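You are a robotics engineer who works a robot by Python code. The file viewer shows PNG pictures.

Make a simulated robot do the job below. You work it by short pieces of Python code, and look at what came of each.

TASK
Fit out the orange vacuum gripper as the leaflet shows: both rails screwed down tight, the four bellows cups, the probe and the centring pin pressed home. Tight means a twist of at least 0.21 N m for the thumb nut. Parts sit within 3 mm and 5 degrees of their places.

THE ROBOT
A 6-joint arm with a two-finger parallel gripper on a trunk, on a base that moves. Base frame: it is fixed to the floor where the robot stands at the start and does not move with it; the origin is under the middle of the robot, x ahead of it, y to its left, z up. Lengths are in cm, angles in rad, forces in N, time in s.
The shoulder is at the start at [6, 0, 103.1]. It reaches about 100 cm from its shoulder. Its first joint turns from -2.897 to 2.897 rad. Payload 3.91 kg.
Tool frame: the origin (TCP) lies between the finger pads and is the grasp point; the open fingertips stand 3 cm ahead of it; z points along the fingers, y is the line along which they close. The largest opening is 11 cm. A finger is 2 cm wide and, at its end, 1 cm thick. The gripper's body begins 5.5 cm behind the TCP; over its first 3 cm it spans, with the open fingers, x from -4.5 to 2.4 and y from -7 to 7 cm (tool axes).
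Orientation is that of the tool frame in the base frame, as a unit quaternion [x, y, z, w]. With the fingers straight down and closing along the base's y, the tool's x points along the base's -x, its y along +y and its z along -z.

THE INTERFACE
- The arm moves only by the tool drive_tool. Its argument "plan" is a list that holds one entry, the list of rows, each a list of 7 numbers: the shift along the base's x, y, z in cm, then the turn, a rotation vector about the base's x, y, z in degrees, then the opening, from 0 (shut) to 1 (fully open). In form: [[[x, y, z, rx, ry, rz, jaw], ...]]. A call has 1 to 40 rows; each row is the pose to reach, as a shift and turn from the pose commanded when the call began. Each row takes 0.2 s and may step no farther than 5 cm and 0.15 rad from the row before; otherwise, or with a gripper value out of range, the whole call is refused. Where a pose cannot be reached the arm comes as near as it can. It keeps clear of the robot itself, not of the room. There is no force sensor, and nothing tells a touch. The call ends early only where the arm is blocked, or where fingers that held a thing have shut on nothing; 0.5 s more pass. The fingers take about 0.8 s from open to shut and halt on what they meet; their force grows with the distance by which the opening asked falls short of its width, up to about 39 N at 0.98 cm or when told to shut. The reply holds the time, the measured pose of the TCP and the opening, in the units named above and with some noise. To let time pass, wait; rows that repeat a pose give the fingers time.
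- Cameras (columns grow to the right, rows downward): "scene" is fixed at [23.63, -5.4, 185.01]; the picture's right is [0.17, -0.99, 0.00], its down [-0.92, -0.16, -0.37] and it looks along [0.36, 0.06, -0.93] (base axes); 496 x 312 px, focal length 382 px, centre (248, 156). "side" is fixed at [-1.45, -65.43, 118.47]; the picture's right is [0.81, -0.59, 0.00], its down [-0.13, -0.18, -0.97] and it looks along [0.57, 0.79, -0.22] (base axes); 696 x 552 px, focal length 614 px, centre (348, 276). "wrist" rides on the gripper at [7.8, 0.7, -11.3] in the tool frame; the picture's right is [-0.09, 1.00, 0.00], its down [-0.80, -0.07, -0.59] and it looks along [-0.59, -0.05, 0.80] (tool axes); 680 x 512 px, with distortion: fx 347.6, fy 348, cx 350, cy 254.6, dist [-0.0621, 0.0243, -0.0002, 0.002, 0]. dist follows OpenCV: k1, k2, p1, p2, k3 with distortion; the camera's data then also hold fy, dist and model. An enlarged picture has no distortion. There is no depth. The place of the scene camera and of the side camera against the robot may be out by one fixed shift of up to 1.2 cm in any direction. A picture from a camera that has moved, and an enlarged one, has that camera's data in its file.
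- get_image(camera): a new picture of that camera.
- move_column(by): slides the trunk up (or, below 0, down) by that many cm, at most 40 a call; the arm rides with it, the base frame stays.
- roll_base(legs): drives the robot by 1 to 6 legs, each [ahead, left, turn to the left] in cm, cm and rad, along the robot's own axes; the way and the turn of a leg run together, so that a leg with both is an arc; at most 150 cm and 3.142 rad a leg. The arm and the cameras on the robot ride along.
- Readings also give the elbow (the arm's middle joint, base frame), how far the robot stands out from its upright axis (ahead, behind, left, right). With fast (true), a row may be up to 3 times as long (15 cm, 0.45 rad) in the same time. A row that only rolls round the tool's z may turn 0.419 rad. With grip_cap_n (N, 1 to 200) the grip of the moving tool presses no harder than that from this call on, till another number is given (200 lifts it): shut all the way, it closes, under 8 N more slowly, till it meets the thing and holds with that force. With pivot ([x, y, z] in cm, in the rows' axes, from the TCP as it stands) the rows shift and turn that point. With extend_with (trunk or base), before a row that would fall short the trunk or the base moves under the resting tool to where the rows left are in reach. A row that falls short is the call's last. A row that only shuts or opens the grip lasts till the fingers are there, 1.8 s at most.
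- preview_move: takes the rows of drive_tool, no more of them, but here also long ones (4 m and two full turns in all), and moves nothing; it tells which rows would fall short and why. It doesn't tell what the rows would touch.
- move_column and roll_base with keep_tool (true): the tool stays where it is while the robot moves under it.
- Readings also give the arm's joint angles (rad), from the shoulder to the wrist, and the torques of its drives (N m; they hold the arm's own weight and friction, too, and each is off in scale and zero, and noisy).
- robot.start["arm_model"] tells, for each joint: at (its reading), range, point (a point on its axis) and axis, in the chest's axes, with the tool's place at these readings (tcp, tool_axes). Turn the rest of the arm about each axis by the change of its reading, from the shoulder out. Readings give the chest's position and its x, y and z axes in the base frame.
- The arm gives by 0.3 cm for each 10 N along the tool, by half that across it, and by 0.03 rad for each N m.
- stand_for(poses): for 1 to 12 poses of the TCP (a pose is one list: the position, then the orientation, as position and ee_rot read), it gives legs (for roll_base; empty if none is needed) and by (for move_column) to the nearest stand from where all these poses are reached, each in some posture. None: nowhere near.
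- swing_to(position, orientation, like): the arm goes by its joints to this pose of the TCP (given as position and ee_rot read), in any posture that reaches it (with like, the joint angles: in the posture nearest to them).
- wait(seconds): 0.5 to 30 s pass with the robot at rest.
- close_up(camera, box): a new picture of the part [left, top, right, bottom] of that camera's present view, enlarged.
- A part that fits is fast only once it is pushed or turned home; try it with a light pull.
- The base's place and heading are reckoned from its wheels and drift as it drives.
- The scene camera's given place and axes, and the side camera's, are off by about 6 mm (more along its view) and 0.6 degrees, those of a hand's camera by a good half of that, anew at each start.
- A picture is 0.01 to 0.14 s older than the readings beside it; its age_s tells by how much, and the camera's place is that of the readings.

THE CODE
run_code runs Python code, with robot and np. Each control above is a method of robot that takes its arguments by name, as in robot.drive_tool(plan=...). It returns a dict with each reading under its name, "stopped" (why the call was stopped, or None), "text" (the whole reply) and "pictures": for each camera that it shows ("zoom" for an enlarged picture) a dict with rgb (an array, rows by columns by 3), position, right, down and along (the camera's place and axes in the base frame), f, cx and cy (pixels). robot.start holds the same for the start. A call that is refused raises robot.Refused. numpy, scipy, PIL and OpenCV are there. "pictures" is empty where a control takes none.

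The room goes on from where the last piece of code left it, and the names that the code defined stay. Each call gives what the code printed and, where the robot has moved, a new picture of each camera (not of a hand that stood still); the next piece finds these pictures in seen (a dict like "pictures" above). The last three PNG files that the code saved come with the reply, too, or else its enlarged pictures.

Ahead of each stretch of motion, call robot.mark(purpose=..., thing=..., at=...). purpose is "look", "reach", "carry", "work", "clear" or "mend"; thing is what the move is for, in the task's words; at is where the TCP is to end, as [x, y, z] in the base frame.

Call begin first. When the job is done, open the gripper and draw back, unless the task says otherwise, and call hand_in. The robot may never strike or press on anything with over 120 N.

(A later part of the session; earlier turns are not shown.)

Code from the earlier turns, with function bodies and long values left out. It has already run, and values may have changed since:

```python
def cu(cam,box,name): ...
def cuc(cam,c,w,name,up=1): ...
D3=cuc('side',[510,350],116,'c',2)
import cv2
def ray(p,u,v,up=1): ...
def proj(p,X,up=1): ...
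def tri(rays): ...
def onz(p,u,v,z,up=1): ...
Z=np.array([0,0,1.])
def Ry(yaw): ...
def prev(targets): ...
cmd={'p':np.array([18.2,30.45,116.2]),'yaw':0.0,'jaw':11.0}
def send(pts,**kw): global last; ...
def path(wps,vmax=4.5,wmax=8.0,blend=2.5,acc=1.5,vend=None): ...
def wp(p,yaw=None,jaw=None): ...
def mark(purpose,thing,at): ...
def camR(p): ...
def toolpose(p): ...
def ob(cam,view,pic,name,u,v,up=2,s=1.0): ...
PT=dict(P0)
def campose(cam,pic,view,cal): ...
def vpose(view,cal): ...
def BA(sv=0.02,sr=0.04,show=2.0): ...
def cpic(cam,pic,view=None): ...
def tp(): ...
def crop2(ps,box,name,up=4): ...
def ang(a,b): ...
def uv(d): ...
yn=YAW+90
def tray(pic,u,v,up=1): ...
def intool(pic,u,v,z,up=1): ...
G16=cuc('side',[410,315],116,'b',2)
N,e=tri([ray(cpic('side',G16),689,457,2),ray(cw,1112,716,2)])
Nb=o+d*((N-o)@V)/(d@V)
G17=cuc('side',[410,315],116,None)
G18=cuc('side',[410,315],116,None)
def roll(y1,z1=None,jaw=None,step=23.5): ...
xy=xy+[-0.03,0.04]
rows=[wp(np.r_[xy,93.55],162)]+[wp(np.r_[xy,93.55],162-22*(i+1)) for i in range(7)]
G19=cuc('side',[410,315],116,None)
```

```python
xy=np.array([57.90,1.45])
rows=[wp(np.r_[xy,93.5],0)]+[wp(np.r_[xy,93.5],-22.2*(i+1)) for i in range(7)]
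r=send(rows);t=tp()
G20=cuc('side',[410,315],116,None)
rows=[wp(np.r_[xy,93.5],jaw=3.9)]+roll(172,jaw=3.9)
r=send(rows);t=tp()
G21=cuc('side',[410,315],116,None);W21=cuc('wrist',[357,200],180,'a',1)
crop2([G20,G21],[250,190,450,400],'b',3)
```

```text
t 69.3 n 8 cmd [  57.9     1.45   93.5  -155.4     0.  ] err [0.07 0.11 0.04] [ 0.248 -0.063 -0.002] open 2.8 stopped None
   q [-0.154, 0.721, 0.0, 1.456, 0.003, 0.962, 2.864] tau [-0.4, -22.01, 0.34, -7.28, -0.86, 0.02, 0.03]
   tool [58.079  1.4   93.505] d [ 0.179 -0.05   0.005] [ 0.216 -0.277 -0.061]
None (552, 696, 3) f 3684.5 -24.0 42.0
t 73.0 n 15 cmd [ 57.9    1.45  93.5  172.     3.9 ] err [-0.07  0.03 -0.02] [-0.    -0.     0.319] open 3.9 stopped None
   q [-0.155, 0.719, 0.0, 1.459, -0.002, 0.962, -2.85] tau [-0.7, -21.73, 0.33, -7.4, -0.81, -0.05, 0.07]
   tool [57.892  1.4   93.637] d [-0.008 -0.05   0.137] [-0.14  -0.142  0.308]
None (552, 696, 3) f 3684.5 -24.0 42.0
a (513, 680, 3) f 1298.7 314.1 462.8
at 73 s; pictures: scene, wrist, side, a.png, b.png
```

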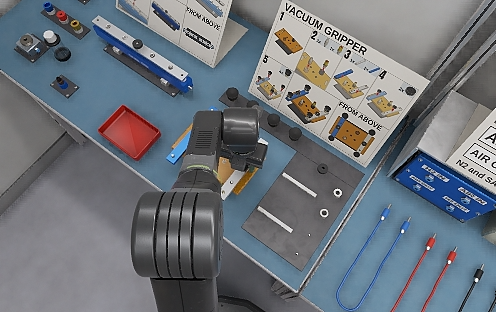

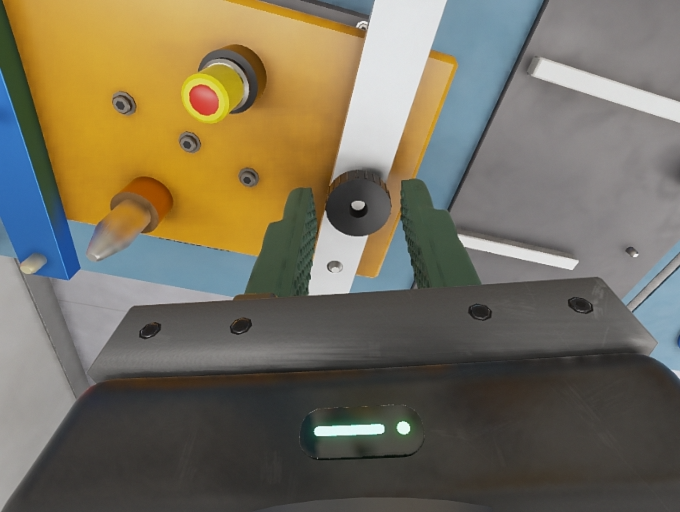

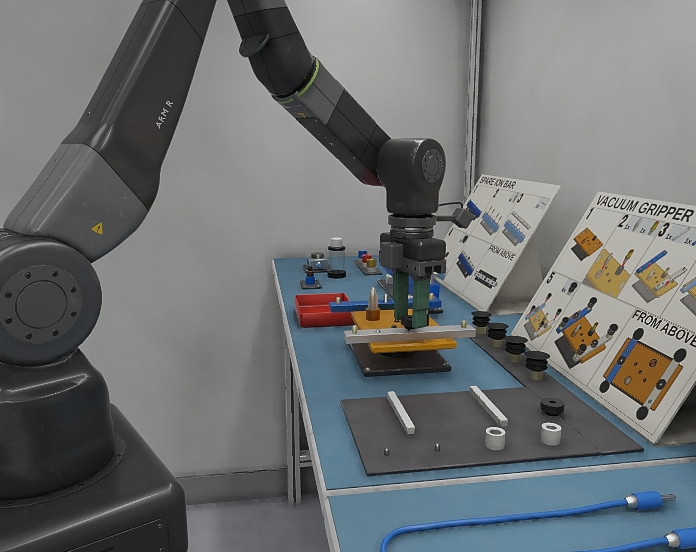

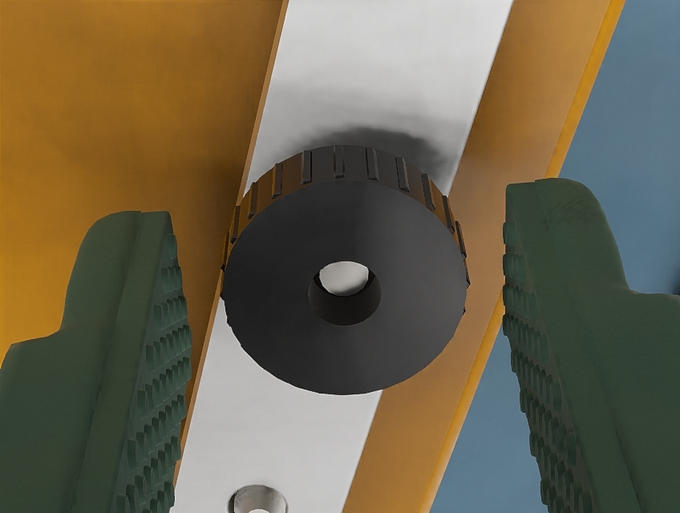

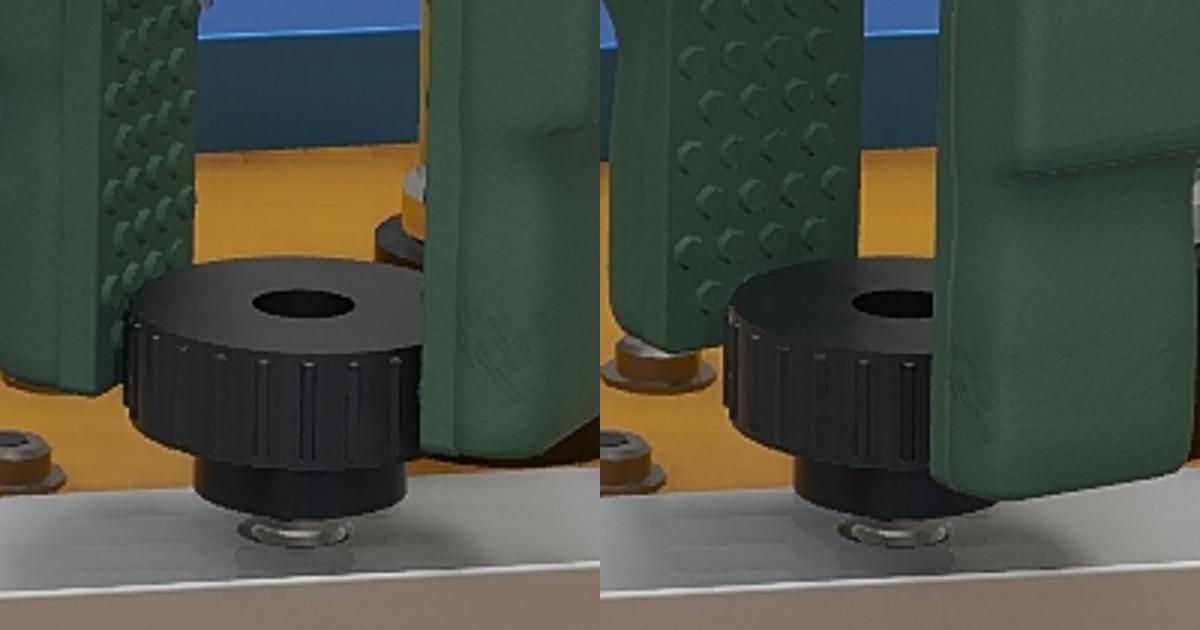

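```python
def nutz(G,stud):
    c=cpic('side',G);u0,v0=proj(c,PT[stud]+[0,0,0.3])
    im=cv2.GaussianBlur(G['rgb'].astype(np.float32).mean(2),(0,0),0.7)
    x0,y0=int(u0)-22,int(v0)-18;w=im[y0:y0+36,x0:x0+44]
    k=np.zeros((9,29),np.float32);cv2.ellipse(k,(14,4),(14,4),0,0,360,1,-1);k/=k.sum()
    s=cv2.filter2D(im,-1,k)[y0:y0+36,int(u0)-1:int(u0)+2].mean(1);i=int(np.argmin(s[1:-1]))+1
    vv=y0+i+0.5*(s[i-1]-s[i+1])/(s[i-1]-2*s[i]+s[i+1])+0.5
    o,d=ray(c,u0,vv);X,_=tri([(o,d),(PT[stud],Z)]);return X[2]
print([nutz(G,'studR') for G in (G19,G20)])
def stroke(y1,dz):
    z0=cmd['p'][2]
    rows=[wp(cmd['p'],jaw=0)]+roll(y1,z0-dz,0)
    try: return send(rows)
    except robot.Refused as e:
        print('refused',e)
        y0=cmd['yaw']-8;n=int(np.ceil((y0-y1)/23.5));P=np.r_[cmd['p'][:2],z0-dz]
        return send([wp(cmd['p'],jaw=0),wp(P,y0,0)]+[wp(P,y0+(y1-y0)*(i+1)/n,0) for i in range(n)])
def back(y1): return send([wp(cmd['p'],jaw=3.9)]+roll(y1,jaw=3.9))
GG=[]
for i in range(2):
    r=stroke(-156,0.12);G=cuc('side',[410,315],116,None);GG.append(G);print('nut top',nutz(G,'studR'))
    if abs(r['joint torques'][6])>0.15 or r['stopped']: break
    if i==0: back(172)
crop2(GG,[250,190,450,400],'b',3);W=cuc('wrist',[357,200],180,'a',1)
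```

```text
[np.float64(91.40646439457524), np.float64(91.35069486796895)]
t 77.1 n 15 cmd [  57.9     1.45   93.38 -156.      0.  ] err [0.04 0.01 0.16] [-0.136  0.088 -0.099] open 2.83 stopped None
   q [-0.155, 0.724, 0.0, 1.456, -0.003, 0.963, 2.88] tau [-0.5, -20.77, 0.42, -6.68, -0.8, -0.27, 0.04]
None (552, 696, 3) f 3684.5 -24.0 42.0
nut top 91.2385449393343
t 81.2 n 15 cmd [ 57.9    1.45  93.38 172.     3.9 ] err [0.08 0.06 0.16] [0.13  0.221 0.09 ] open 3.91 stopped None
   q [-0.154, 0.723, 0.0, 1.452, 0.003, 0.97, -2.852] tau [-0.59, -21.82, 0.39, -7.14, -0.73, 0.02, 0.04]
t 85.5 n 15 cmd [  57.9     1.45   93.26 -156.      0.  ] err [0.05 0.08 0.12] [-0.024  0.112 -0.099] open 2.8 stopped None
   q [-0.154, 0.724, 0.0, 1.457, 0.0, 0.962, 2.876] tau [-0.23, -21.17, 0.45, -6.71, -0.49, 0.13, 0.05]
None (552, 696, 3) f 3684.5 -24.0 42.0
nut top 91.12343946801734
a (513, 680, 3) f 1298.7 314.1 462.8
at 85 s; pictures: scene, wrist, side, b.png, a.png
```

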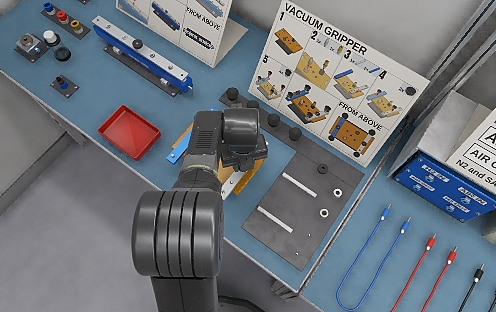

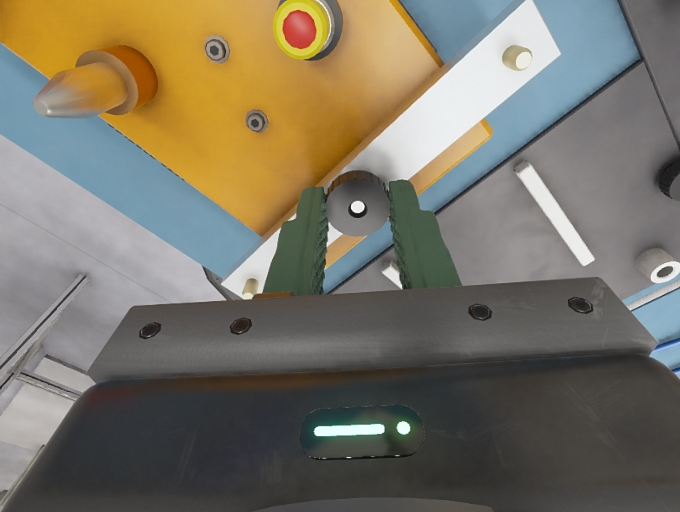

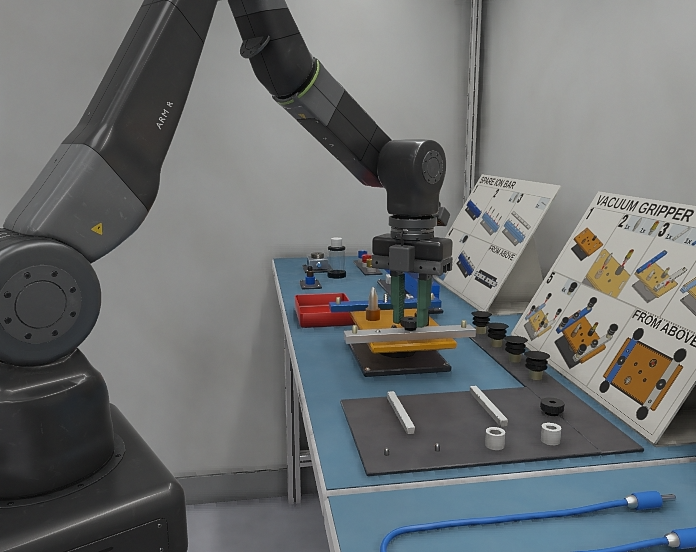

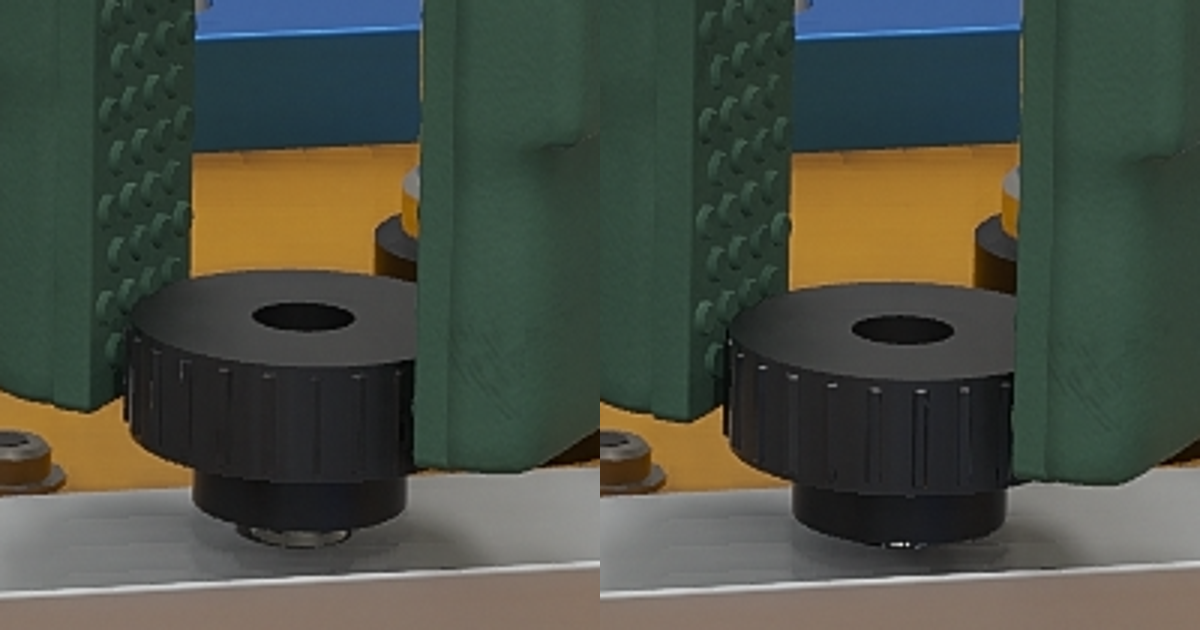

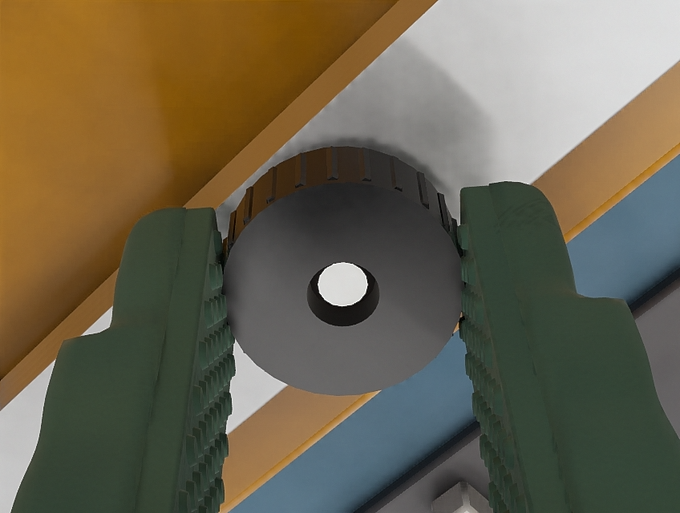

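```python
send([wp(cmd['p'],jaw=3.9)]+roll(172,93.2,jaw=3.9))
r=stroke(-156,0.11);G=cuc('side',[410,315],116,None);GG.append(G);print('nut top',nutz(G,'studR'))
crop2(GG[-2:],[250,190,450,400],'b',3);W=cuc('wrist',[357,200],180,'a',1)
```

```text
t 89.5 n 15 cmd [ 57.9    1.45  93.2  172.     3.9 ] err [ 0.02 -0.04 -0.03] [ 0.106 -0.122 -0.024] open 3.92 stopped None
   q [-0.155, 0.726, 0.0, 1.461, -0.002, 0.951, -2.847] tau [-0.45, -21.21, 0.38, -7.19, -0.75, -0.06, -0.02]
t 93.8 n 15 cmd [  57.9     1.45   93.09 -156.      0.  ] err [ 0.15  0.03 -0.04] [-0.16   0.2   -0.099] open 2.84 stopped None
   q [-0.155, 0.728, 0.0, 1.459, -0.003, 0.956, 2.882] tau [-0.41, -22.55, 0.42, -7.44, -0.81, 0.03, 0.02]
None (552, 696, 3) f 3684.5 -24.0 42.0
nut top 91.05372547616975
a (513, 680, 3) f 1298.7 314.1 462.8
at 94 s; pictures: scene, wrist, side, b.png, a.png
```

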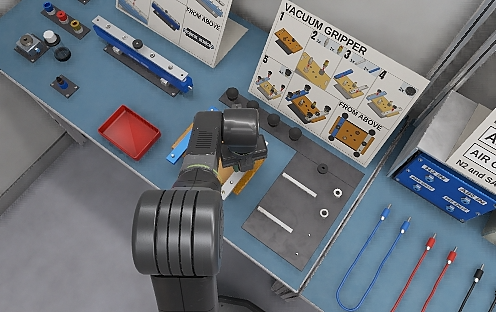

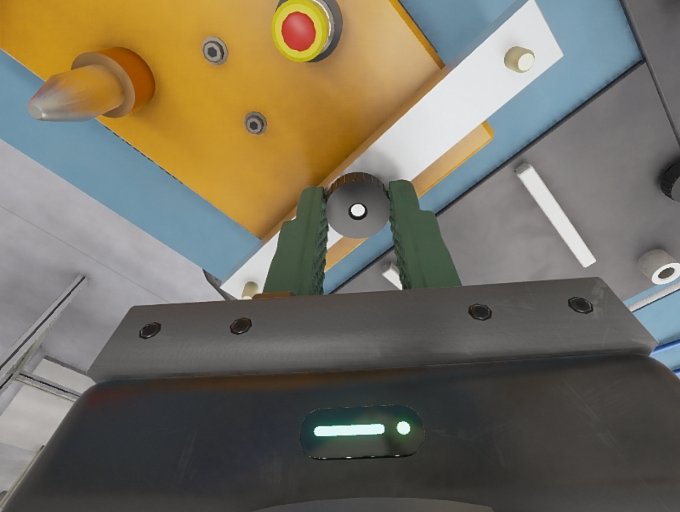

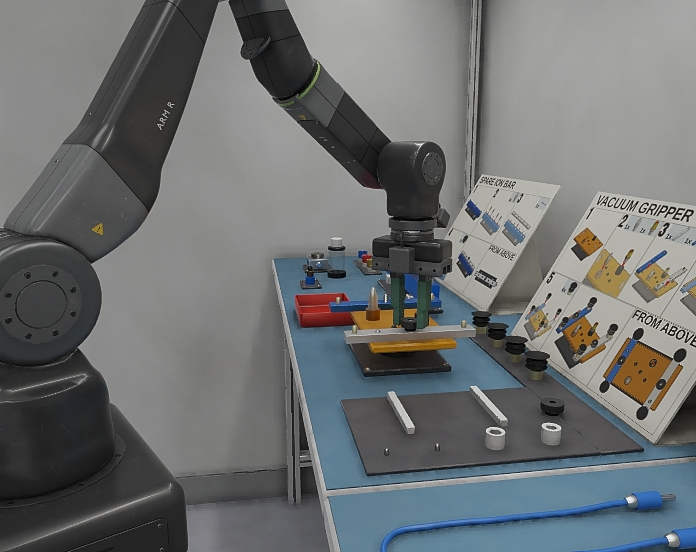

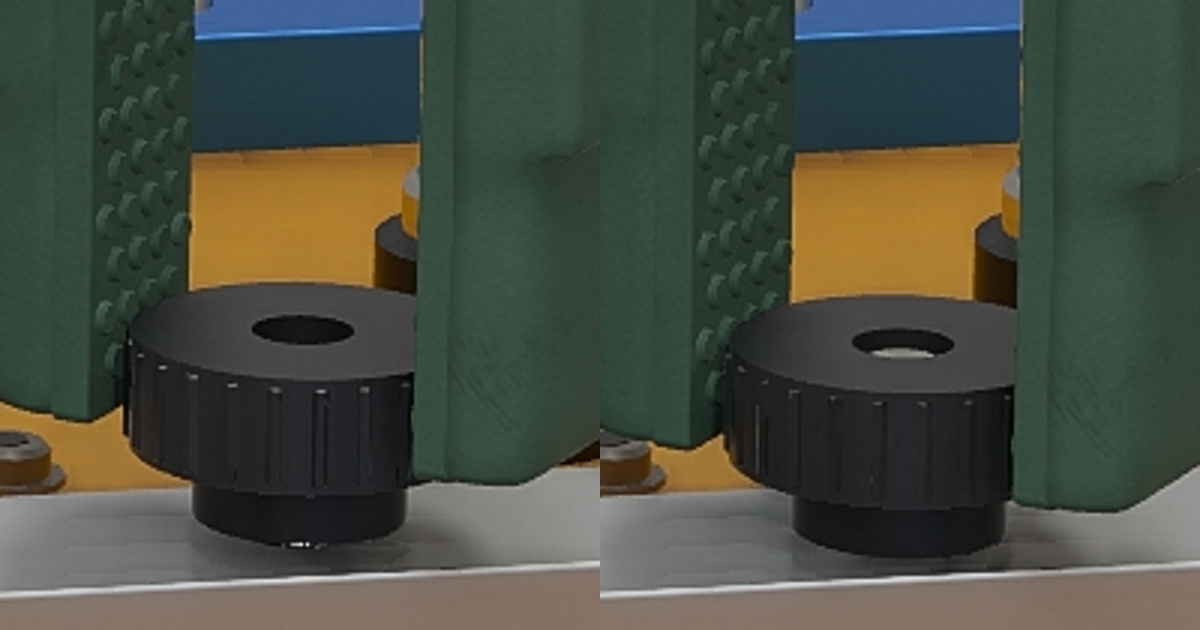

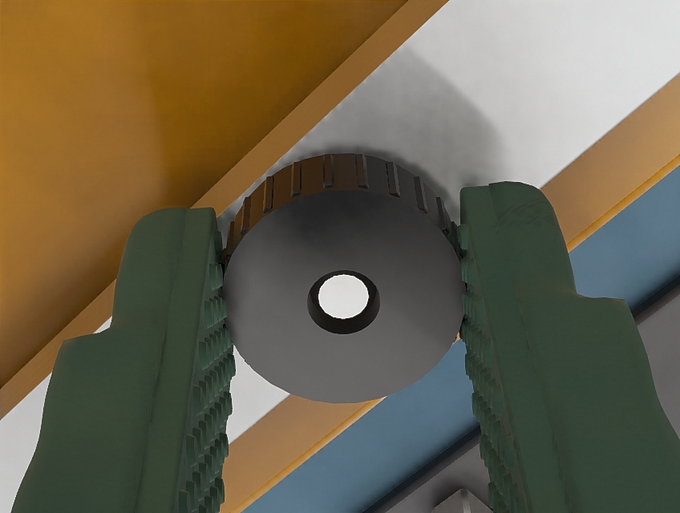

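```python
send([wp(cmd['p'],jaw=3.9)]+roll(172,93.09,jaw=3.9))
r=stroke(62,0.04)
WW=[cuc('wrist',[357,200],180,None)]
for i in range(10):
    if abs(r['joint torques'][6])>0.13 or r['stopped']: break
    r=send(roll(cmd['yaw']-20,cmd['p'][2]-0.007));WW.append(cuc('wrist',[357,200],180,None))
G=cuc('side',[410,315],116,None);GG.append(G)
crop2(GG[-2:],[250,190,450,400],'b',3);crop2(WW[-2:],[190,130,500,420],'a',2)
```

```text
t 97.9 n 15 cmd [ 57.9    1.45  93.09 172.     3.9 ] err [ 0.13  0.01 -0.05] [0.008 0.114 0.09 ] open 3.9 stopped None
   q [-0.154, 0.728, 0.0, 1.459, 0.0, 0.955, -2.85] tau [-0.58, -21.57, 0.42, -7.18, -0.82, 0.02, 0.03]
t 100.8 n 6 cmd [57.9   1.45 93.05 62.    0.  ] err [ 0.01  0.08 -0.1 ] [ 0.059 -0.098  0.006] open 2.8 stopped None
   q [-0.154, 0.728, 0.0, 1.459, 0.002, 0.951, -0.929] tau [-0.39, -24.18, 0.44, -7.86, -0.99, 0.17, -0.05]
None (513, 680, 3) f 1298.7 314.1 462.8
t 101.5 n 1 cmd [57.9    1.45  93.043 42.     0.   ] err [ 0.     0.06  -0.093] [ 0.082 -0.214  0.091] open 2.8 stopped None
   q [-0.154, 0.728, 0.0, 1.463, 0.002, 0.946, -0.581] tau [-0.77, -24.45, 0.34, -6.58, -0.86, 0.49, 0.13]
None (513, 680, 3) f 1298.7 314.1 462.8
t 102.5 n 1 cmd [57.9    1.45  93.036 22.     0.   ] err [-0.04   0.04  -0.036] [ 0.044 -0.225  0.148] open 2.76 stopped None
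   q [-0.155, 0.726, 0.0, 1.463, -0.002, 0.948, -0.23] tau [-0.62, -23.92, 0.43, -7.88, -1.08, -0.03, 0.21]
None (513, 680, 3) f 1298.7 314.1 462.8
None (552, 696, 3) f 3684.5 -24.0 42.0
at 103 s; pictures: scene, wrist, side, b.png, a.png
```

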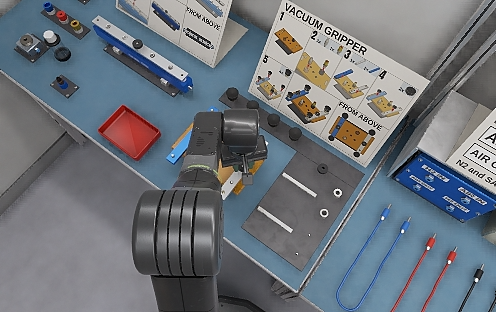

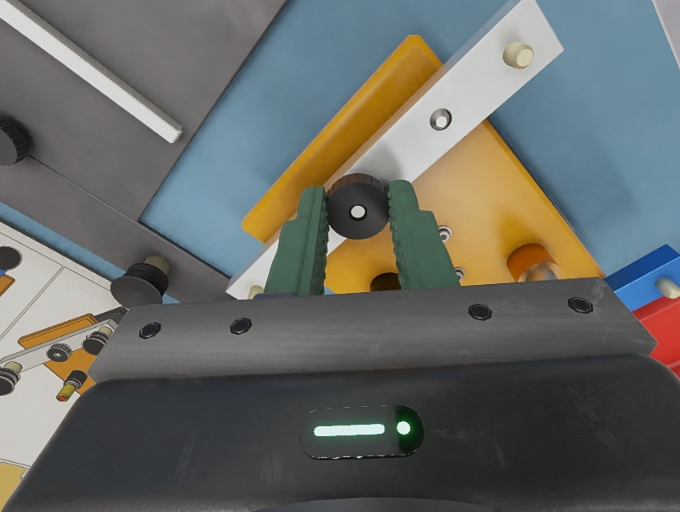

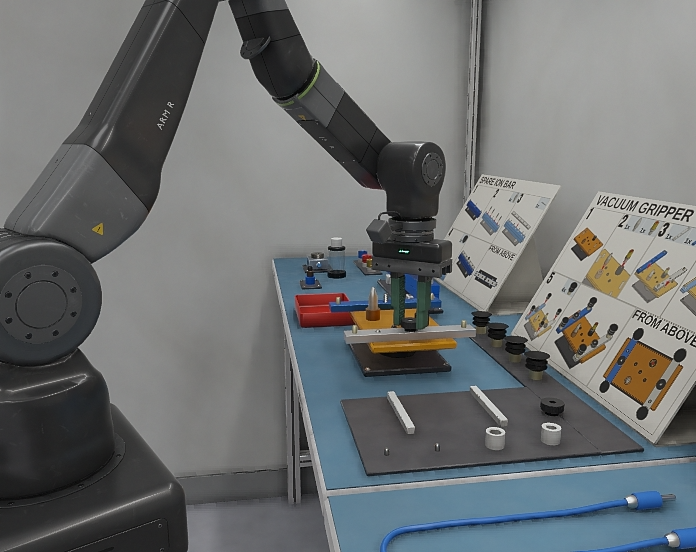

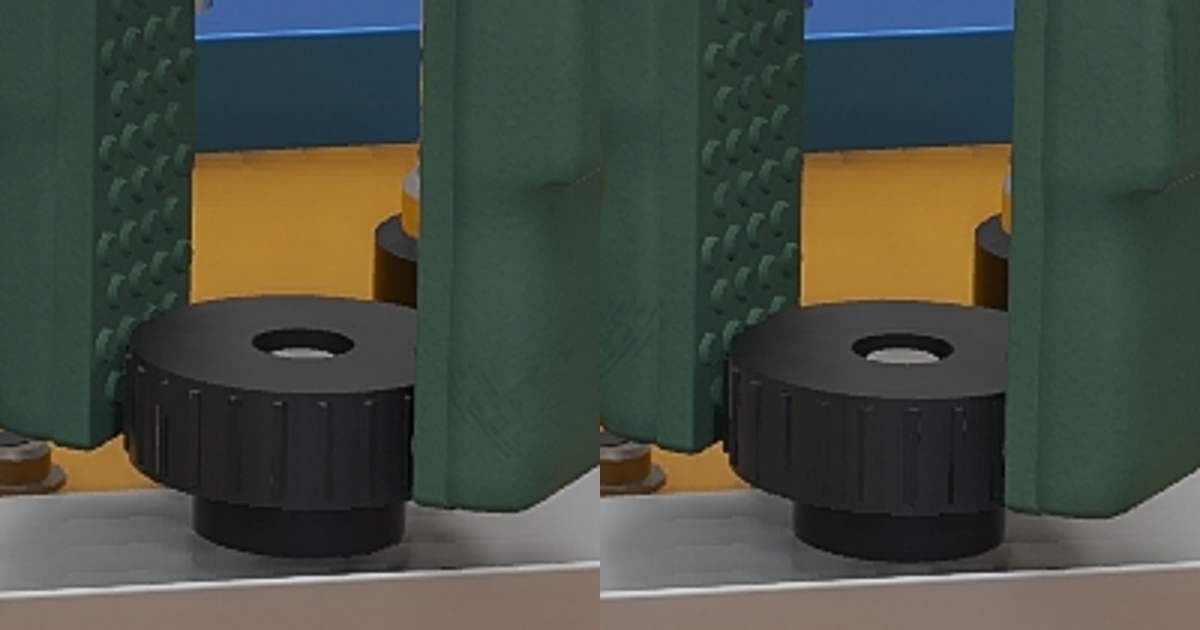

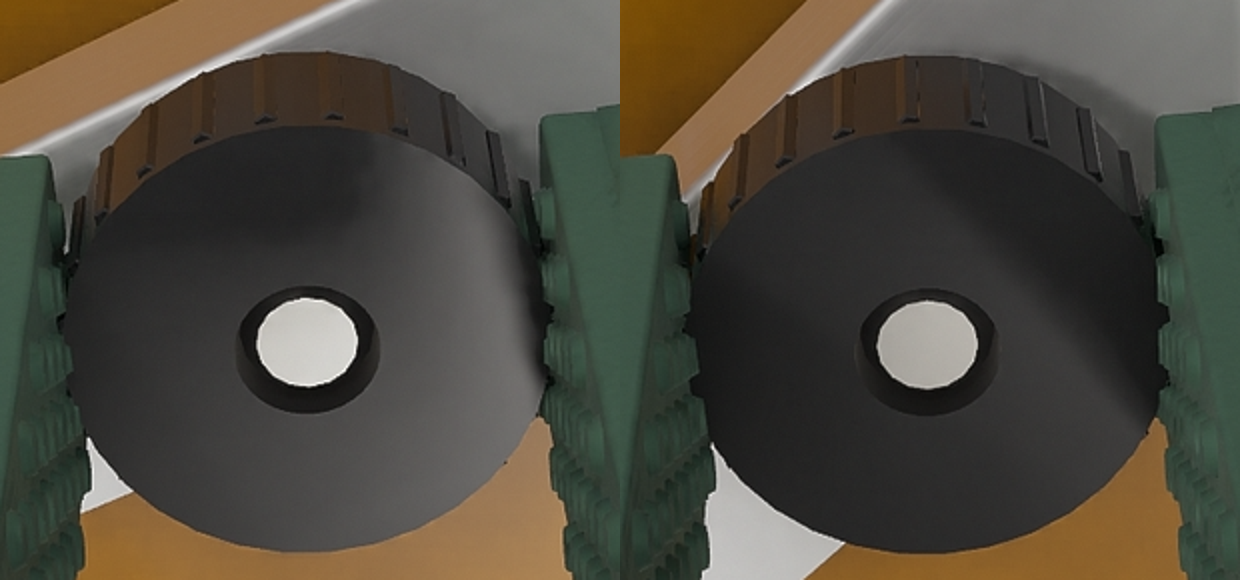

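```python
r=send([wp(cmd['p'],jaw=0)]+roll(cmd['yaw']-10,step=5),grip_cap_n=200);WW.append(cuc('wrist',[357,200],180,None))
G=cuc('side',[410,315],116,None);GG.append(G)
crop2(GG[-2:],[250,190,450,400],'b',3);crop2(WW[-4:],[190,130,500,300],'a',1)
```

```text
t 103.5 n 3 cmd [57.9    1.45  93.036 12.     0.   ] err [-0.03   0.05  -0.036] [ 0.012 -0.114  0.402] open 2.71 stopped None
   q [-0.155, 0.728, 0.0, 1.461, -0.002, 0.949, -0.059] tau [-0.05, -23.82, 0.51, -8.42, -0.63, 0.12, 0.33]
None (513, 680, 3) f 1298.7 314.1 462.8
None (552, 696, 3) f 3684.5 -24.0 42.0
at 103 s; pictures: scene, wrist, side, b.png, a.png
```

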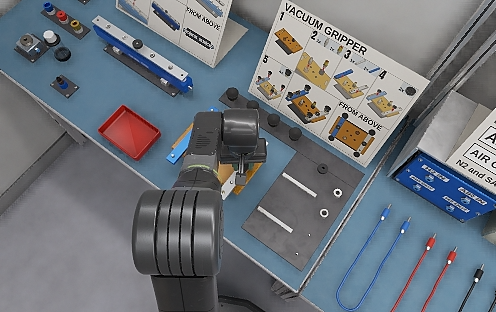

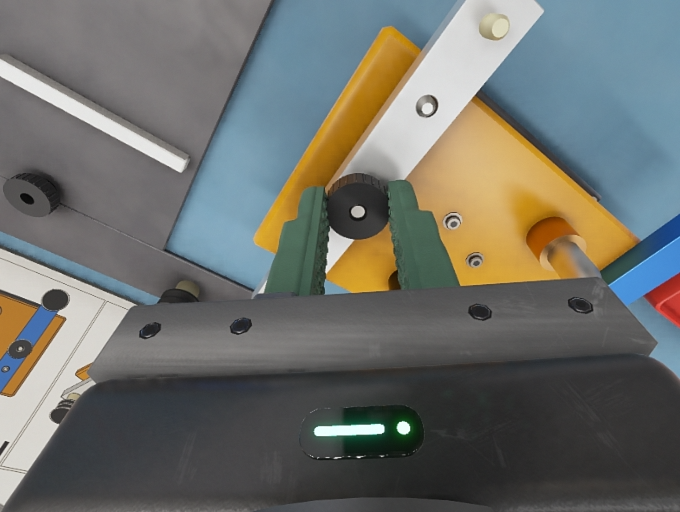

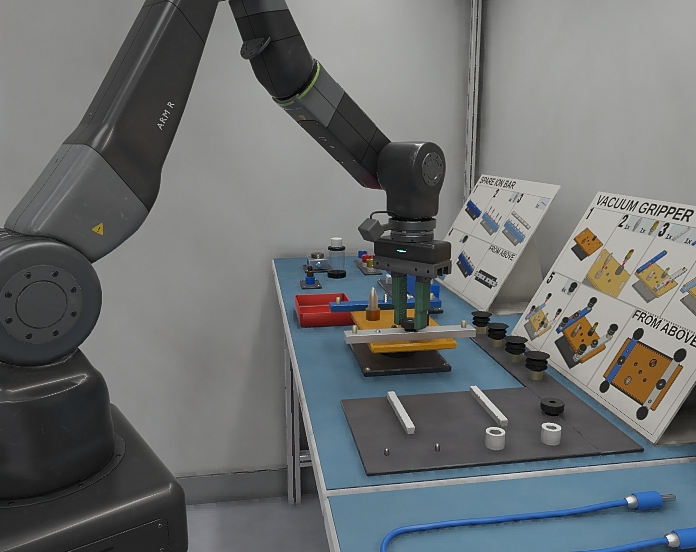

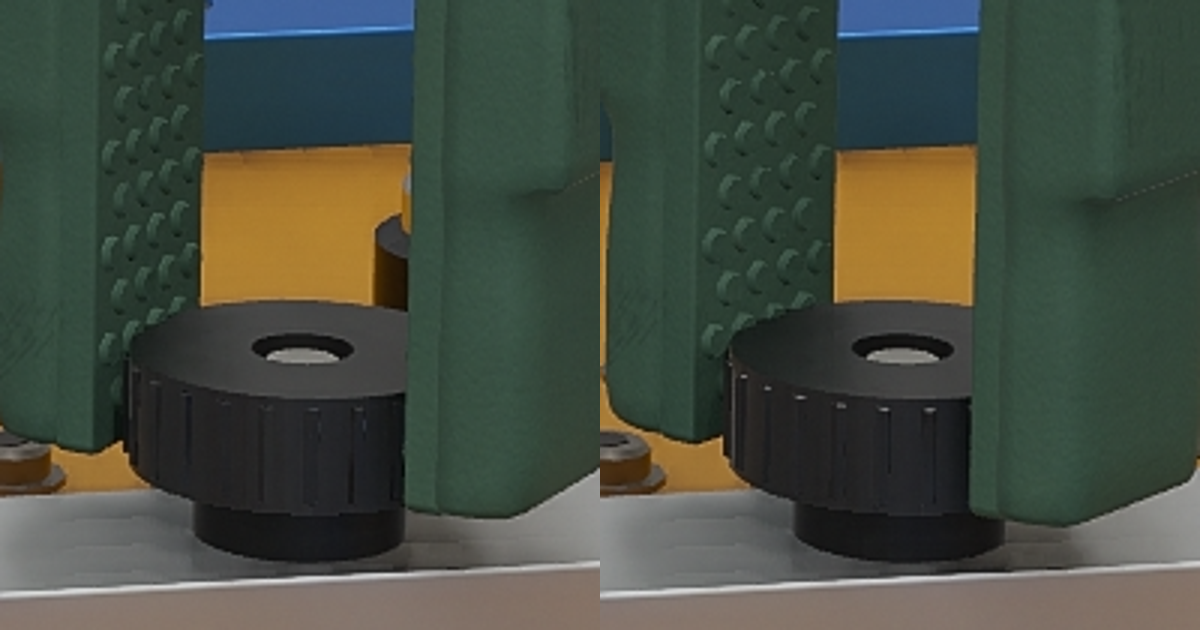

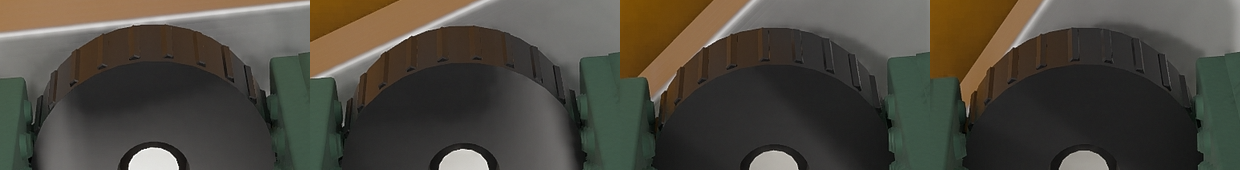

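```python
r=send(roll(cmd['yaw']-5,step=5));WW.append(cuc('wrist',[357,200],180,None))
G=cuc('side',[410,315],116,None);GG.append(G)
crop2(GG[-2:],[250,190,450,400],'b',3)
```

```text
t 104.0 n 1 cmd [57.9    1.45  93.036  7.     0.   ] err [-0.03   0.05  -0.036] [-0.114 -0.007  0.796] open 2.71 stopped None
   q [-0.155, 0.728, 0.0, 1.459, -0.002, 0.953, 0.019] tau [-0.28, -23.87, 0.42, -8.39, -0.69, 0.12, 0.46]
None (513, 680, 3) f 1298.7 314.1 462.8
None (552, 696, 3) f 3684.5 -24.0 42.0
at 104 s; pictures: scene, wrist, side, b.png
```

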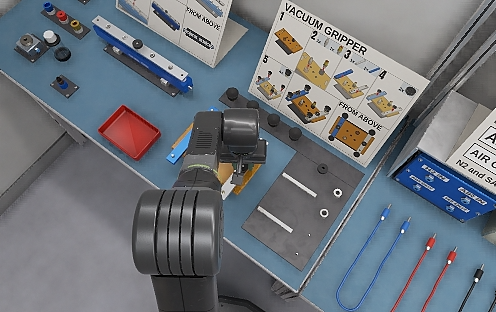

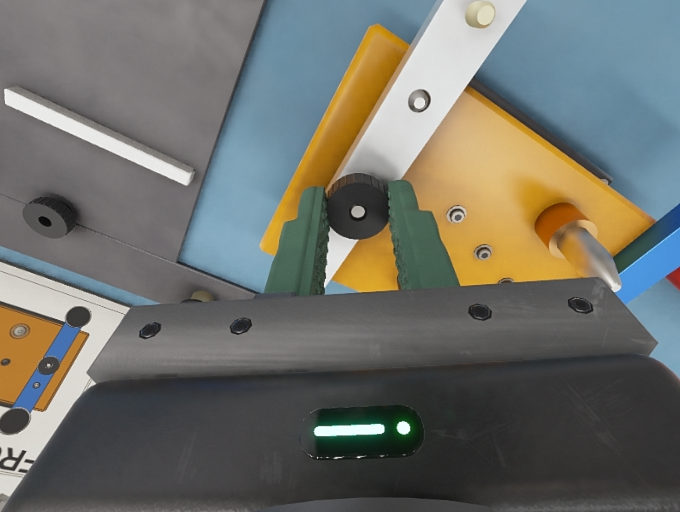

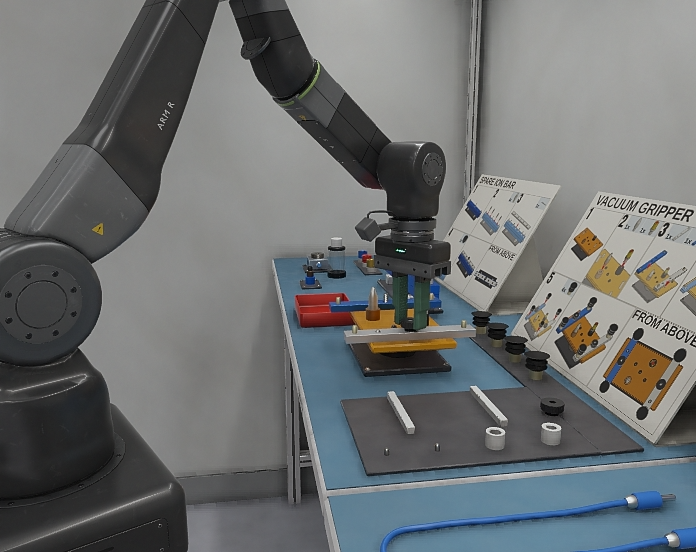

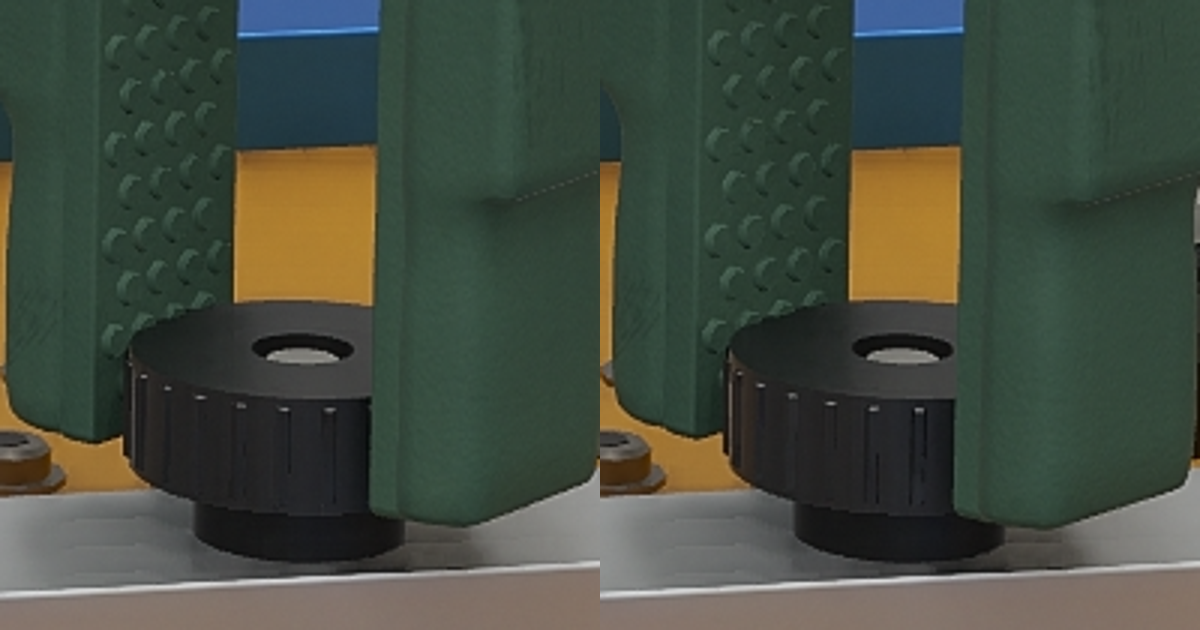

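```python
sc=cpic('scene',robot.start['pictures']['scene']);sd=cpic('side',robot.start['pictures']['side'])
C=(PT['studL']+PT['studR'])/2;C[2]=0
for n,a,b in [('BL',(248,92),(511,334)),('BR',(366,167),(655,443)),('TL',(283,0),(599,192))]:
    X,e=tri([ray(sc,*a),ray(sd,*b)]);print(n,uv(X-C),e)
for k in ['nut2','cup1','cup2','cup3','cup4']: print(k,uv(PT[k]-C),PT[k])
c3=cpic('side',D3)
def prof(c,P,uL,uR,v,up=2):
    o,d=ray(c,(uL+uR)/2,v,up);X,_=tri([(o,d),(P,Z)])
    rs=[]
    for u in (uL,uR):
        o,d=ray(c,u,v,up);n=np.cross(d,Z);n/=np.linalg.norm(n);rs.append((o-P)@n)
    return round(X[2],2),np.round(rs,2)
for a in [(864,1181,613),(884,1150,692),(880,1146,749),(929,1087,795),(924,1083,882)]: print(prof(c3,PT['cup4'],*a))
```

```text
BL [23.076  6.56  82.653] [np.float64(0.12093822922878532), np.float64(0.12093822922879141)]
BR [ 22.916 -35.12   82.514] [np.float64(0.043836740696887665), np.float64(0.043836740696870664)]
TL [ 37.957   6.293 108.328] [np.float64(0.1879167425292762), np.float64(0.1879167425292388)]
nut2 [ 14.745 -25.458  84.079] [ 63.554 -20.351  84.079]
cup1 [18.307  8.978 86.068] [82.027  8.928 86.068]
cup2 [18.298  1.481 86.068] [78.693  2.214 86.068]
cup3 [18.295 -6.021 86.068] [75.361 -4.508 86.068]
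cup4 [ 18.293 -13.53   86.068] [ 72.027 -11.236  86.068]
(np.float64(86.06), array([-1.88,  1.88]))
(np.float64(85.01), array([-1.58,  1.58]))
(np.float64(84.26), array([-1.59,  1.58]))
(np.float64(83.64), array([-0.96,  0.92]))
(np.float64(82.48), array([-0.95,  0.95]))
at 104 s; pictures: none, as the robot has not moved
```

```python
xy=cmd['p'][:2].copy()
mark('clear','thumb nut',np.r_[xy,97])
r=send([wp(cmd['p'],jaw=4.2)])
g=np.r_[PT['nut2'][:2]+[0.02,0.06],86.15]
mark('reach','second thumb nut',g)
pts=path([wp(np.r_[xy,97.5],cmd['yaw']+6,4.3),wp(np.r_[g[:2],96.5],yn-12,4.6),wp(g+[0,0,2],yn,4.6),wp(g,yn,4.1)],blend=3.5,acc=1.2,wmax=8.4)
print(pts)
r=send(np.vstack([pts,wp(g,yn,0)]),grip_cap_n=20);tp()
W22=cuc('wrist',[357,200],180,'a',1)
G22=cuc('side',[550,400],116,'b',1)
```

```text
t 105.5 n 1 cmd [57.9    1.45  93.036  7.     4.2  ] err [-0.04   0.05  -0.116] [-0.128  0.222  0.11 ] open 4.23 stopped None
   q [-0.155, 0.731, 0.0, 1.459, -0.002, 0.955, 0.03] tau [-0.28, -22.05, 0.54, -6.95, -0.75, -0.07, 0.0]
[[ 57.9     1.45   93.709   7.905   4.215]
 [ 57.903   1.437  95.503  10.341   4.255]
 [ 58.334  -0.215  97.222  15.689   4.318]
 [ 59.342  -4.075  97.246  22.824   4.376]
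 [ 60.403  -8.141  97.059  30.054   4.432]
 [ 61.465 -12.208  96.872  37.284   4.488]
 [ 62.526 -16.274  96.685  44.514   4.545]
 [ 63.414 -19.676  95.375  52.222   4.592]
 [ 63.574 -20.291  91.534  58.792   4.6  ]
 [ 63.574 -20.291  88.618  62.569   4.528]
 [ 63.574 -20.291  86.823  63.657   4.268]
 [ 63.574 -20.291  86.15   63.657   4.1  ]]
t 110.7 n 13 cmd [ 63.574 -20.291  86.15   63.657   0.   ] err [-0.024  0.041 -0.15 ] [ 0.134  0.218 -0.217] open 0.0 stopped None
   q [0.23, 0.997, 0.0, 1.161, 0.0, 0.988, -1.34] tau [-0.69, -27.89, 0.47, -6.98, -0.77, -0.09, 0.05]
   tool [ 63.535 -20.501  85.95 ] d [-0.039 -0.21  -0.2  ] [-0.068  0.309 -0.24 ]
a (513, 680, 3) f 1298.7 314.1 462.8
b (552, 696, 3) f 3684.5 -864.0 -468.0
at 111 s; pictures: scene, wrist, side, a.png, b.png
```

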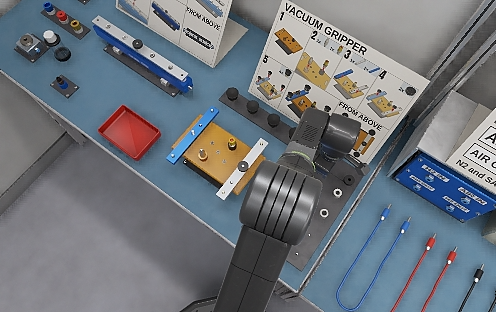

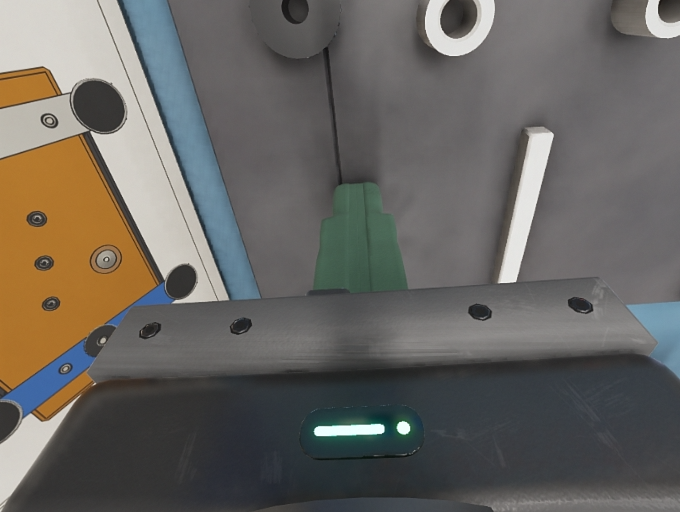

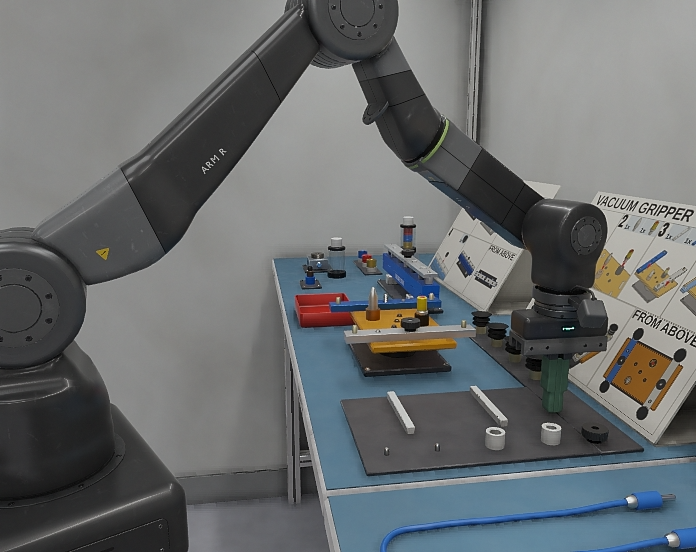

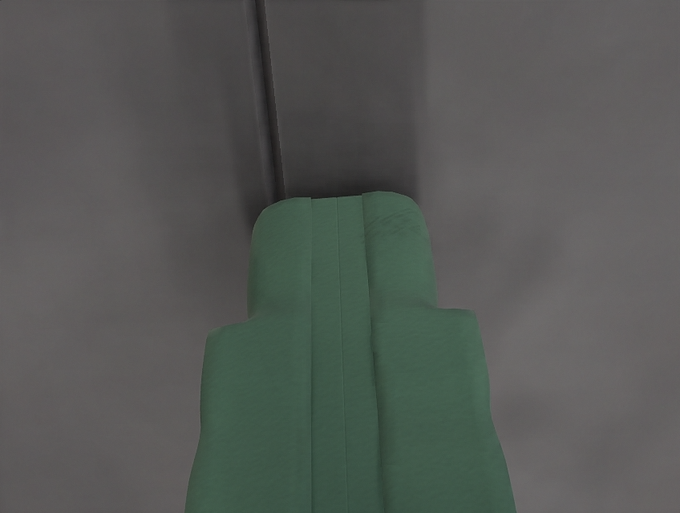

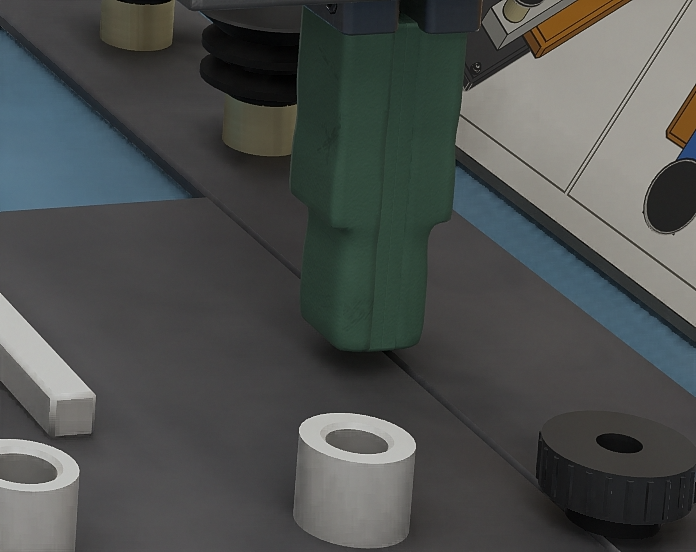

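```python
W23=cuc('wrist',[370,90],270,'a',2)
G23=cuc('side',[580,425],116,'b',2)
```

```text
a (513, 680, 3) f 843.9 291.1 637.6
b (552, 696, 3) f 3684.5 -1044.0 -618.0
at 111 s; pictures: a.png, b.png
```

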